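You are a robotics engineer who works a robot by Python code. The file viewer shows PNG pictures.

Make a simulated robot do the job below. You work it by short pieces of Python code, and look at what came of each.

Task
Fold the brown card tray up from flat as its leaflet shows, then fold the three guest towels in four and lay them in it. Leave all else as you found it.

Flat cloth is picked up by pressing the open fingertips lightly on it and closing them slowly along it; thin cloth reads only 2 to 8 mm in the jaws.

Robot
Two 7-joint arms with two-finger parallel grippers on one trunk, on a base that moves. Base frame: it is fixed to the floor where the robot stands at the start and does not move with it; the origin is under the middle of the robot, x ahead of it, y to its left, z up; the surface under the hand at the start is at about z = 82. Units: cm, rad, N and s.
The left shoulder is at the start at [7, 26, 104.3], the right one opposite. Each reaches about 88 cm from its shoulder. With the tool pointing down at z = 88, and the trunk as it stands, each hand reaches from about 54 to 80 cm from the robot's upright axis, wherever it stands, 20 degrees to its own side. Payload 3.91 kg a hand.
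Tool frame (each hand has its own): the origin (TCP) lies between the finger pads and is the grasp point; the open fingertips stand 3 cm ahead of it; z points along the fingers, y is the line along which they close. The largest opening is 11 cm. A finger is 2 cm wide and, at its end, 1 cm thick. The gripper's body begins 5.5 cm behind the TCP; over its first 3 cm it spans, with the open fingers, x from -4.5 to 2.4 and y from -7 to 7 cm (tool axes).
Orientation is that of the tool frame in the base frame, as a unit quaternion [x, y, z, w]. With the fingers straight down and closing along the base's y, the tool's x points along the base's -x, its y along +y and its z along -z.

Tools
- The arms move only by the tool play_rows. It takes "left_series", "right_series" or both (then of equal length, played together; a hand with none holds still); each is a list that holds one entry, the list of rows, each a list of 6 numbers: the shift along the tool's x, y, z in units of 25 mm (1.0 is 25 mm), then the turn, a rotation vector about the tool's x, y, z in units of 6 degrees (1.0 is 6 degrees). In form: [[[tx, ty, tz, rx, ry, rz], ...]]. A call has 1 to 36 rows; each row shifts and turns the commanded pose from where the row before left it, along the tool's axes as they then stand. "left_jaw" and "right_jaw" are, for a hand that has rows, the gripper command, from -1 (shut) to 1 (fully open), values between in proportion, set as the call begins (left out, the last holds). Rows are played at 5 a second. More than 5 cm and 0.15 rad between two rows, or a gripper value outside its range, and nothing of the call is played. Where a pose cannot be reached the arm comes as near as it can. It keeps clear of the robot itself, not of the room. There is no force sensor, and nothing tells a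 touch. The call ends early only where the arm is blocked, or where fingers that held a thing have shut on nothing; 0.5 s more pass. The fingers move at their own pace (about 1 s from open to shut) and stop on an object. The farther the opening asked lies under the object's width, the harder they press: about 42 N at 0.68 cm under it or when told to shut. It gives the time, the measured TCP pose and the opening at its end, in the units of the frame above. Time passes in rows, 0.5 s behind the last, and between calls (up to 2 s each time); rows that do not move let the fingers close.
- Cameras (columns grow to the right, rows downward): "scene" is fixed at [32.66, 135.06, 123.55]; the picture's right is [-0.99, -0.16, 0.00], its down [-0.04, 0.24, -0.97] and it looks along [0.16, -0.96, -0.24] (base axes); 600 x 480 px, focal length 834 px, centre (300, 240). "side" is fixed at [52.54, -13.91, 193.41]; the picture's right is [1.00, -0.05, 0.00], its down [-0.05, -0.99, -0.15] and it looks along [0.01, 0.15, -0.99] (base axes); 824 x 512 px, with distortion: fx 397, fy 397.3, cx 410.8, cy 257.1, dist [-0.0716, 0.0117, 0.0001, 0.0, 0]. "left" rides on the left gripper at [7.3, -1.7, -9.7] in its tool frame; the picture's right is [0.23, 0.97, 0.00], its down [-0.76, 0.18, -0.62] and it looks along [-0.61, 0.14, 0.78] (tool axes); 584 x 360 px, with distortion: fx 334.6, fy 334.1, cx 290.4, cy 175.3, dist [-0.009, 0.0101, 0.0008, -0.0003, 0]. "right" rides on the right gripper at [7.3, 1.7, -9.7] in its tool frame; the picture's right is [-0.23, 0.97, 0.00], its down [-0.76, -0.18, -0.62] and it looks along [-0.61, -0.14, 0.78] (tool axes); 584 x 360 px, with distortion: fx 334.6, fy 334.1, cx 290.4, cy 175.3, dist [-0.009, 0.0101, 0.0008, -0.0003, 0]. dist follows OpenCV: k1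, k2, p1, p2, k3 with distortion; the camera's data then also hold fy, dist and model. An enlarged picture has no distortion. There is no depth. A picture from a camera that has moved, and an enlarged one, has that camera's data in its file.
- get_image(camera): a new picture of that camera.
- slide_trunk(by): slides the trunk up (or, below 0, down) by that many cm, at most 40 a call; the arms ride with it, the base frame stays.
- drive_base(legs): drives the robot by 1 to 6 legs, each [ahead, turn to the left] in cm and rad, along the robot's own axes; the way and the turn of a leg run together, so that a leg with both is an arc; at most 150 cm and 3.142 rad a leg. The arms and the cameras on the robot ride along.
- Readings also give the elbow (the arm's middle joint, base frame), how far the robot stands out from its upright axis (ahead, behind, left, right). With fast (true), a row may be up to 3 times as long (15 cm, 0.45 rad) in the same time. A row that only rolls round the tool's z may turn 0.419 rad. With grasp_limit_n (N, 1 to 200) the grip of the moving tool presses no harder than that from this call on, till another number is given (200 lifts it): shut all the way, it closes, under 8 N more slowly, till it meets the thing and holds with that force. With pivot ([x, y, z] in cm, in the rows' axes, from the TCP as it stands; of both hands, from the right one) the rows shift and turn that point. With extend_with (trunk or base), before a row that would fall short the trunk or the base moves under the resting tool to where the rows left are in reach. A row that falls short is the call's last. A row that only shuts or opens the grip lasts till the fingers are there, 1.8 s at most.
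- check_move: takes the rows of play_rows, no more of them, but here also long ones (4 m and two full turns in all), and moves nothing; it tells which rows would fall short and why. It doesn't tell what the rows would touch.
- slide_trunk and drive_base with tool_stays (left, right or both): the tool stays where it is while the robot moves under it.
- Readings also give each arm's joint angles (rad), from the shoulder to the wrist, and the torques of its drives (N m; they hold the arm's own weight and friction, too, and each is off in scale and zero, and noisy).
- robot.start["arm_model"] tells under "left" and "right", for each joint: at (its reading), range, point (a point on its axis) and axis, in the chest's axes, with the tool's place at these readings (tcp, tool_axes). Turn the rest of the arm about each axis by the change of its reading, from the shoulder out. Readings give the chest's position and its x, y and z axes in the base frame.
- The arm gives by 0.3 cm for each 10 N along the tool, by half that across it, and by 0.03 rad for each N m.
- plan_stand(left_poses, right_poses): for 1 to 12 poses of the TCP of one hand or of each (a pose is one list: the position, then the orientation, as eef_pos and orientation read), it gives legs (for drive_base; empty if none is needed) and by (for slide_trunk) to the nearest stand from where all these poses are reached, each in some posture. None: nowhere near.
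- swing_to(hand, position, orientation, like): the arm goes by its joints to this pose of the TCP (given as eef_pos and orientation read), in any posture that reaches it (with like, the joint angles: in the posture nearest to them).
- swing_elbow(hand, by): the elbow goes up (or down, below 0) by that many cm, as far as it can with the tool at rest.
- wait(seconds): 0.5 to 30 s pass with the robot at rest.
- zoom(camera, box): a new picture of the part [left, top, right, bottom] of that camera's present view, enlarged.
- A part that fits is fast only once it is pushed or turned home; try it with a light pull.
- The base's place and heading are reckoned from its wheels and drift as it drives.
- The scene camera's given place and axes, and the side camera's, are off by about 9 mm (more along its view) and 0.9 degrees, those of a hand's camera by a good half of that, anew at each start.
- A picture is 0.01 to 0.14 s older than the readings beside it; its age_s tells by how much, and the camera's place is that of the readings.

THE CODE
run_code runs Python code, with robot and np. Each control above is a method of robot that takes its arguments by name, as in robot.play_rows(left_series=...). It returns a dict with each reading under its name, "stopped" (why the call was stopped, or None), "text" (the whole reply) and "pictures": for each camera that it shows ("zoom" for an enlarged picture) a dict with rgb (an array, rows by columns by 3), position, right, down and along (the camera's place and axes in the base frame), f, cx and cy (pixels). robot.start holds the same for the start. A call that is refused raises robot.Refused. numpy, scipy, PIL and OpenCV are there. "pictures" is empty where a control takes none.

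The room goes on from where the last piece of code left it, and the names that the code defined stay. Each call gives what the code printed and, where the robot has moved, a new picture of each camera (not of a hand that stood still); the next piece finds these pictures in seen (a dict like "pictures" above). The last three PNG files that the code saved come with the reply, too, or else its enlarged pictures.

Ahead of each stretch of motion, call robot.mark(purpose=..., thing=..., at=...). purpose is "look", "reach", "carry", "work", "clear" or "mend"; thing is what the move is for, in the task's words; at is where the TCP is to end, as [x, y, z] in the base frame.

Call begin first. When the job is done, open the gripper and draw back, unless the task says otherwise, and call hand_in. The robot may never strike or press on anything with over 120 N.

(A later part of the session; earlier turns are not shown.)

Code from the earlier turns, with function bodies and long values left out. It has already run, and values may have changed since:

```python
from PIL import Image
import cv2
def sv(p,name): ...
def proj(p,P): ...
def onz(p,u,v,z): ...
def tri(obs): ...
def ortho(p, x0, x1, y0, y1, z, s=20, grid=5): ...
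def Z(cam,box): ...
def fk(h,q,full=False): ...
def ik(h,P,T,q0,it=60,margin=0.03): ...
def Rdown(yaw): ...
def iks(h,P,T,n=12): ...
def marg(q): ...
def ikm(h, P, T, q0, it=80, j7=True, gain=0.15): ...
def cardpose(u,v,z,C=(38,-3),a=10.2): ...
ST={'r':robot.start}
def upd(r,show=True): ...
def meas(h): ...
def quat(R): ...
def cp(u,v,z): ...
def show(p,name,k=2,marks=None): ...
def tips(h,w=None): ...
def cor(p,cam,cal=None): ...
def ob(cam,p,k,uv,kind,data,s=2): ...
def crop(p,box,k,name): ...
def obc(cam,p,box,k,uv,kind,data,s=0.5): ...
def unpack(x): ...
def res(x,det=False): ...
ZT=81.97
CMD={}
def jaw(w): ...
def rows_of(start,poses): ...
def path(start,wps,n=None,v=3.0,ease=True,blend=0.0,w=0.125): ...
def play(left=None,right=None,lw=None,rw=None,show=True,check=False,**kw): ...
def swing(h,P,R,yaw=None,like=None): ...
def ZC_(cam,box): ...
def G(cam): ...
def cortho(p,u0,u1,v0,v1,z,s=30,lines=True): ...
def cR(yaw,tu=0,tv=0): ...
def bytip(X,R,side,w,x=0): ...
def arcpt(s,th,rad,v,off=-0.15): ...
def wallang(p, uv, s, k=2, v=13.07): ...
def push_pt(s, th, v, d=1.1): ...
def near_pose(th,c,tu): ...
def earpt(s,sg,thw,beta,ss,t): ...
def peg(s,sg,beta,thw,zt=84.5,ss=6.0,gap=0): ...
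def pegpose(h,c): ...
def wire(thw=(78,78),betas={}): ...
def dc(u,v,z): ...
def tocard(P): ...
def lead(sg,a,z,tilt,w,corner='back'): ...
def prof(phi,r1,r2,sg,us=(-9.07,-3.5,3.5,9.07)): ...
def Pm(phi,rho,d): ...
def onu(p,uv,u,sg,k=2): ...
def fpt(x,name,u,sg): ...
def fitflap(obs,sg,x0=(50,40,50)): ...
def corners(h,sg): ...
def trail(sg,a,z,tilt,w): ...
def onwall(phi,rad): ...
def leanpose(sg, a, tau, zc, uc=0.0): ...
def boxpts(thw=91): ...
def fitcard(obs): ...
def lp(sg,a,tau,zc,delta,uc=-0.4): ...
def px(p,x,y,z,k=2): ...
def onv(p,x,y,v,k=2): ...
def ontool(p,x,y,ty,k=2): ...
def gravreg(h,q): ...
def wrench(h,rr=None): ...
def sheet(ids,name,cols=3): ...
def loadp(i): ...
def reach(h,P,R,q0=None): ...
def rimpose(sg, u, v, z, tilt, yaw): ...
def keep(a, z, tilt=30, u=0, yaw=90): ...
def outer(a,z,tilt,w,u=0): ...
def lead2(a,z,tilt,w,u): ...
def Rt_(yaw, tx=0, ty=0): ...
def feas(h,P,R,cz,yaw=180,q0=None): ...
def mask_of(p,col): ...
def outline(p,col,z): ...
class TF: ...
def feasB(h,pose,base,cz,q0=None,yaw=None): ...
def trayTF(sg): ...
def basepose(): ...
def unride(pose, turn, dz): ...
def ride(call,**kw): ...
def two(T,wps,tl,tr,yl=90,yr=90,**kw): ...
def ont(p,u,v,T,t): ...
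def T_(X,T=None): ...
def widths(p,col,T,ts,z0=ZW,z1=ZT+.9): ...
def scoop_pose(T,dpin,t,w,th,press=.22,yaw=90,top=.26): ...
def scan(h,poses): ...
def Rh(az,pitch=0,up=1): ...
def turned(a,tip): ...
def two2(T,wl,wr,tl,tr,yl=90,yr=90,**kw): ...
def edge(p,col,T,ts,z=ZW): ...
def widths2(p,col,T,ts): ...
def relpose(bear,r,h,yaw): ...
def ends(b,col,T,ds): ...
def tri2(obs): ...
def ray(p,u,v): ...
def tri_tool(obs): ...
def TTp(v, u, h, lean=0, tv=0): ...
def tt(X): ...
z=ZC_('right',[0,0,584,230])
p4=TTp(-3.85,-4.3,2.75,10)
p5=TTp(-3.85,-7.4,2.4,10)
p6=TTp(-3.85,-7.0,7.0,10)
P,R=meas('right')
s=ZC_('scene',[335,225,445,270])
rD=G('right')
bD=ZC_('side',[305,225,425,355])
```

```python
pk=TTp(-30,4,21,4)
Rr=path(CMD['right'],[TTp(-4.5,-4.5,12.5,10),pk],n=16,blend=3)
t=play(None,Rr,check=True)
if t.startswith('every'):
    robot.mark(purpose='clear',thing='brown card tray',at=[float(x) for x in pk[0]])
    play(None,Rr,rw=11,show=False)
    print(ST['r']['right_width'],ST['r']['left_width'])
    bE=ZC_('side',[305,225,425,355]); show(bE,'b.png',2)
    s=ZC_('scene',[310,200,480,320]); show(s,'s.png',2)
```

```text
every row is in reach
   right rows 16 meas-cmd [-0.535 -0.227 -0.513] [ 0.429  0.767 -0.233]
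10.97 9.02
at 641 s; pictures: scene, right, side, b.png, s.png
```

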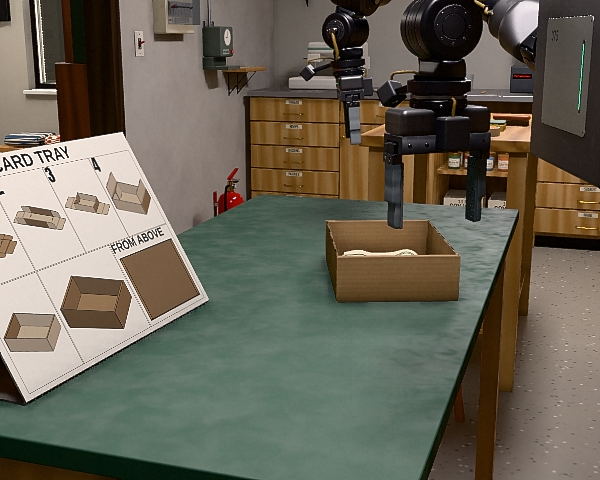

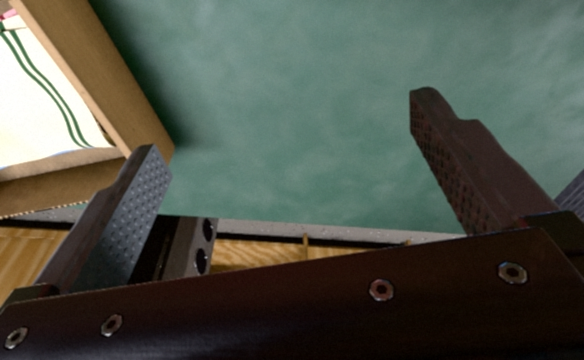

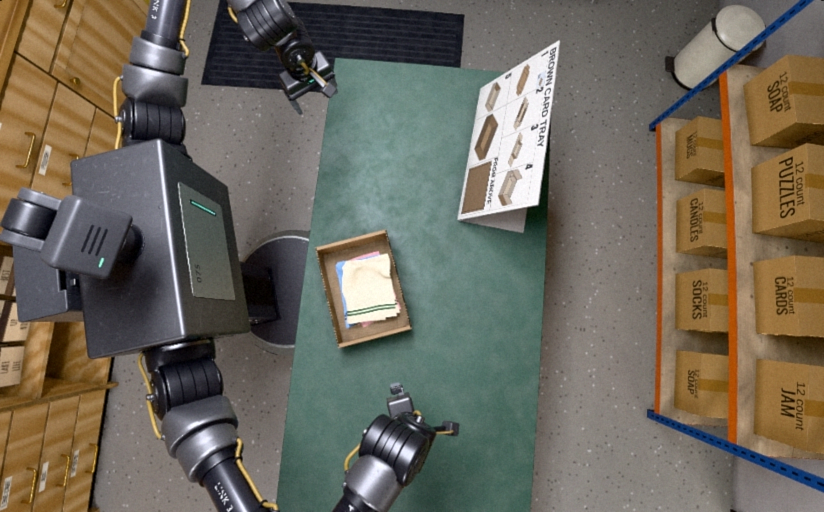

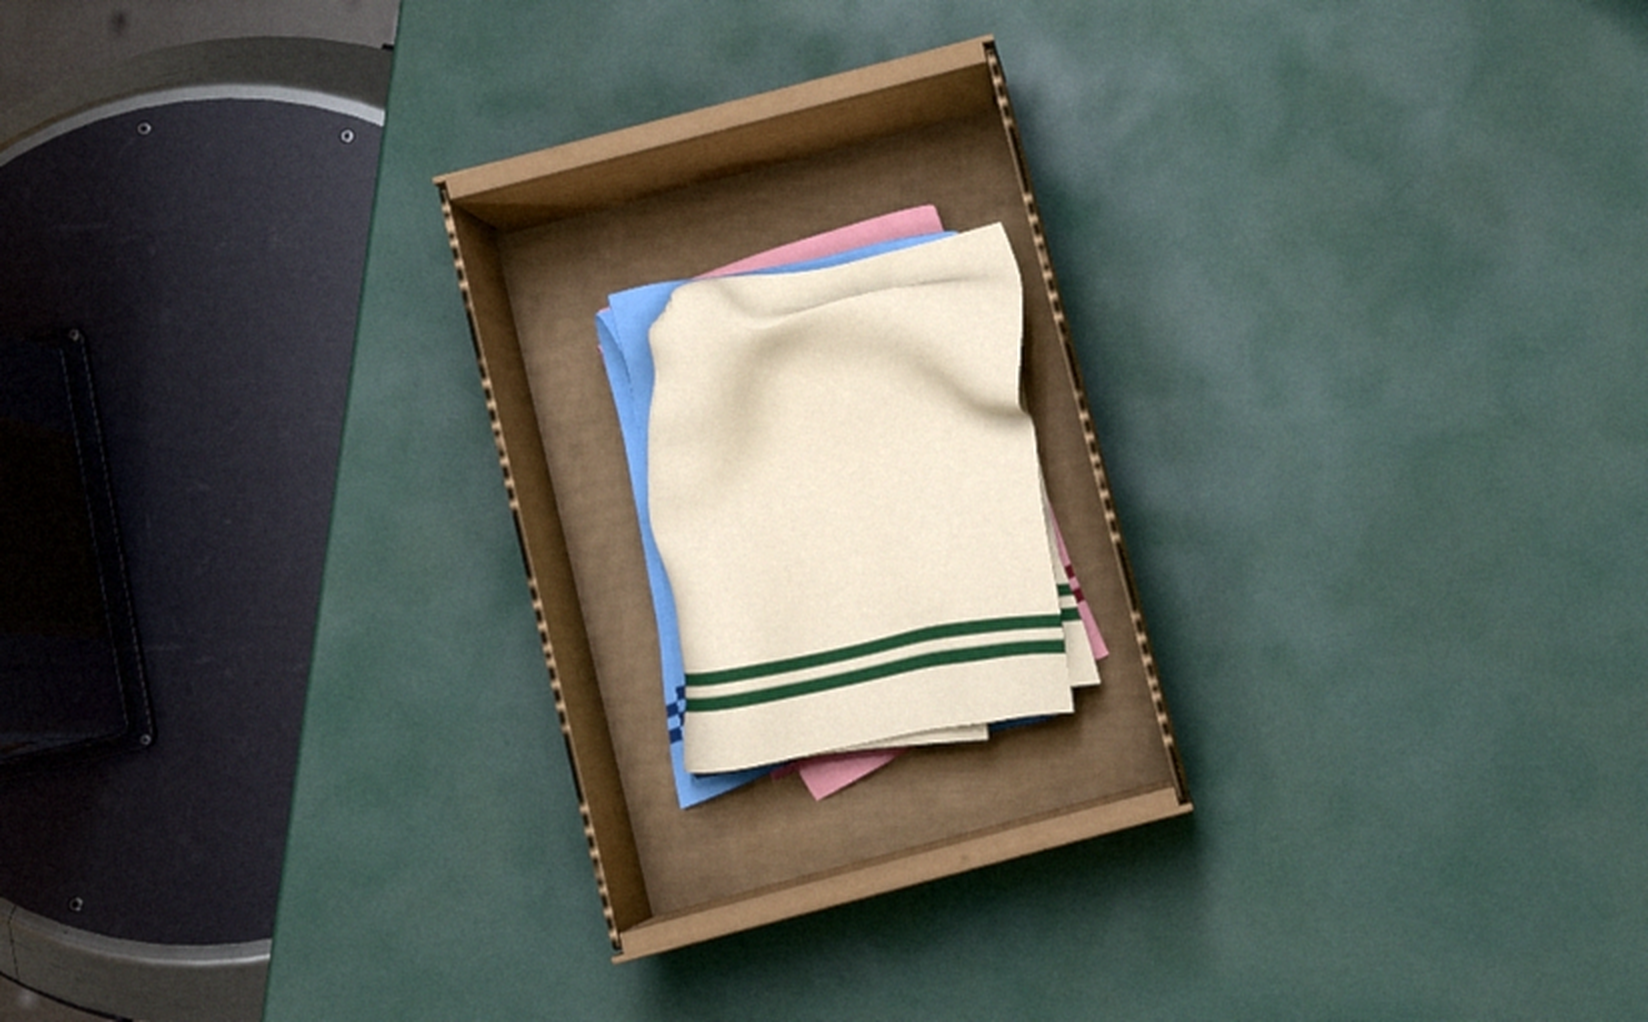

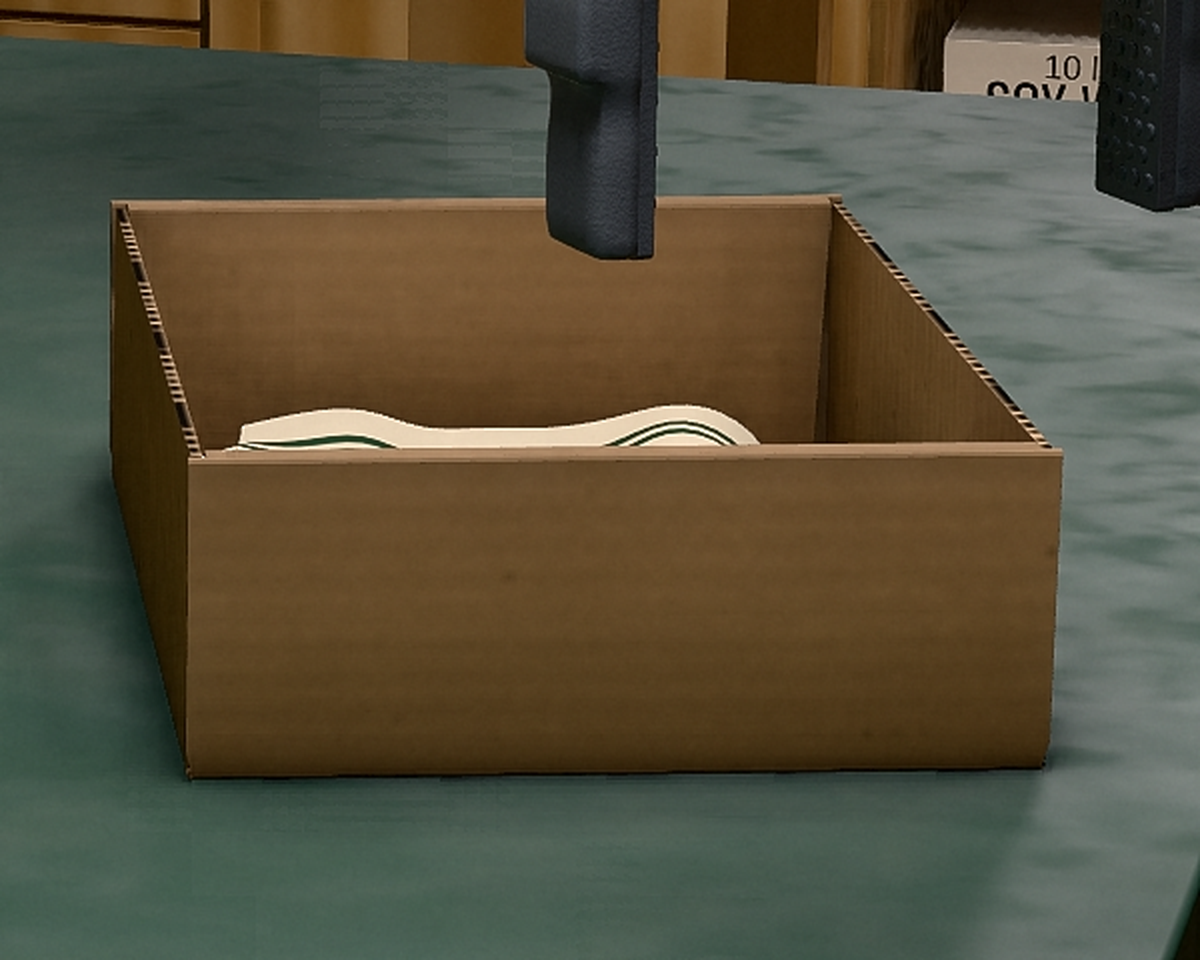

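```python
a=robot.start['pictures']; n1=robot.get_image(camera='side')['pictures']['side']; n2=robot.get_image(camera='scene')['pictures']['scene']
Image.fromarray(np.vstack([a['side']['rgb'],n1['rgb']])).save('cmp1.png')
Image.fromarray(np.hstack([a['scene']['rgb'],n2['rgb']])).save('cmp2.png')
z1=ZC_('side',[310,225,400,275]); z2=ZC_('side',[325,305,420,355])
Image.fromarray(np.vstack([z1['rgb'],z2['rgb']])).save('walls.png')
for nm,(u,v),z in [('outer-',(1072,712),2.8),('inner-',(987,740),2.6),('inner+',(1099,684),2.2),('fold-',(688,772),2),('kink',(672,293),2.5),('spine far',(1001,223),2.2)]:
    print(nm,tt(onz(bE,u/2,v/2,ZT+z)))
g0=cv2.cvtColor(a['side']['rgb'],cv2.COLOR_RGB2GRAY)[50:215,475:555].astype(np.float32); g1=cv2.cvtColor(n1['rgb'],cv2.COLOR_RGB2GRAY)[50:215,475:555].astype(np.float32)
print('leaflet shift px',cv2.phaseCorrelate(g0,g1))
```

```text
outer- [-9.5  6.6  2.8]
inner- [-9.67  3.51  2.6 ]
inner+ [-8.8   7.73  2.2 ]
fold- [-8.05 -6.83  2.  ]
kink [ 8.32 -3.39  2.5 ]
spine far [7.8  8.47 2.2 ]
leaflet shift px ((-0.020735459125099, 0.020849521486240974), 0.995137716382742)
at 641 s; pictures: cmp1.png, cmp2.png, walls.png
```

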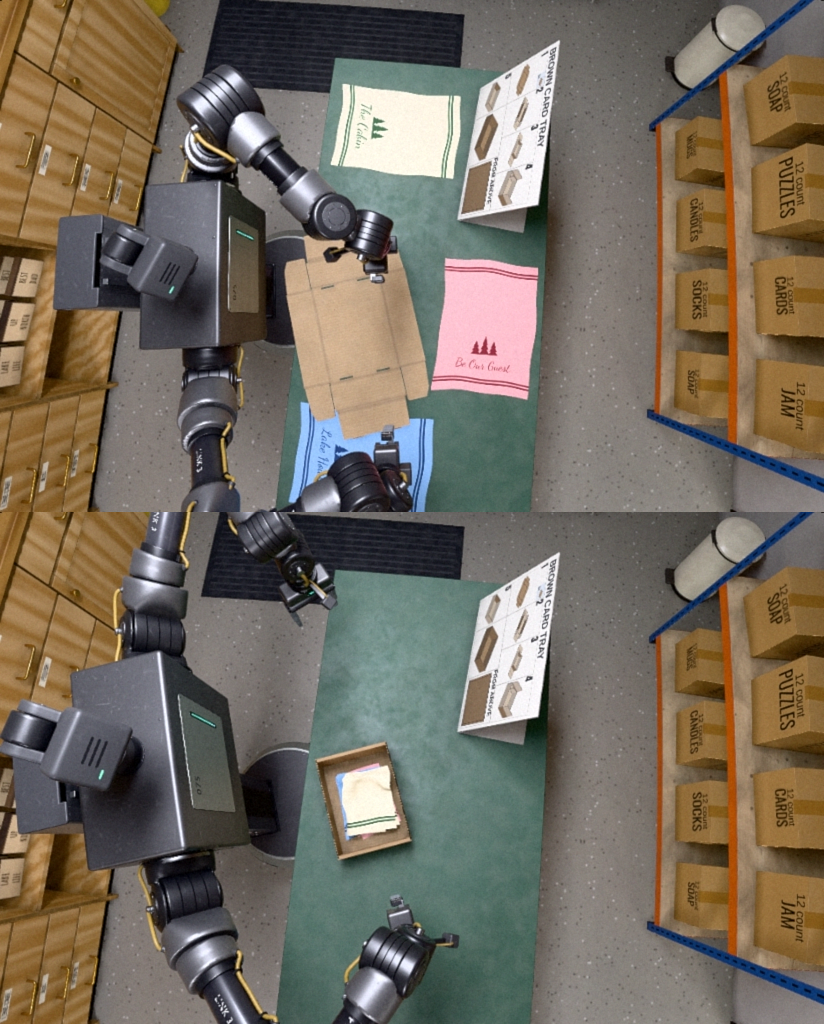

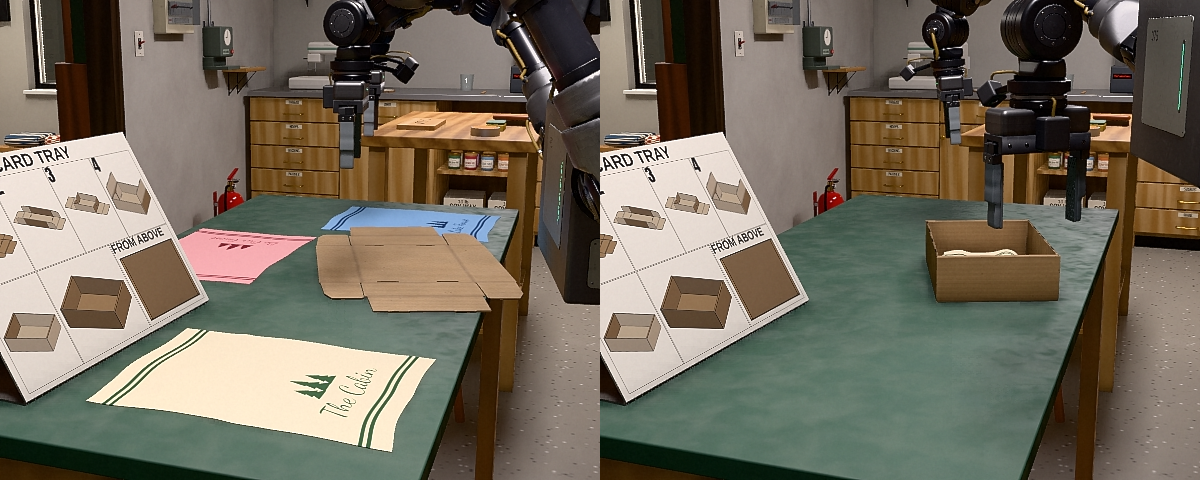

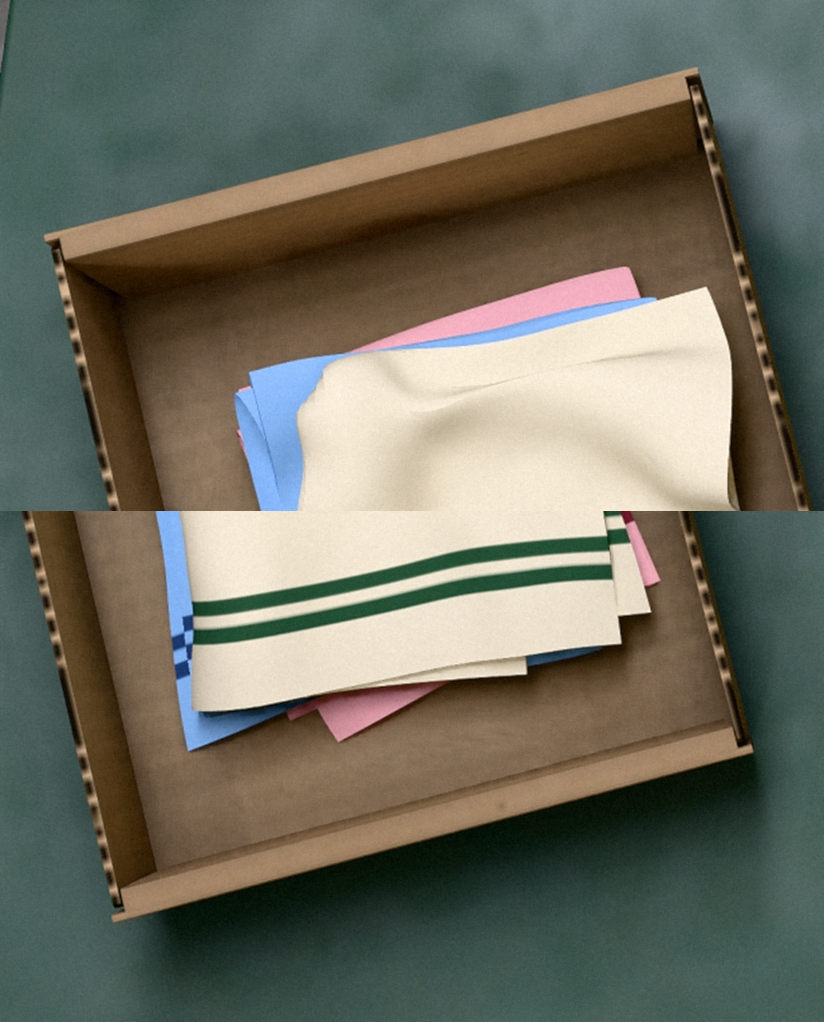

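Request:
hand_in()

```text
Handed in.
```

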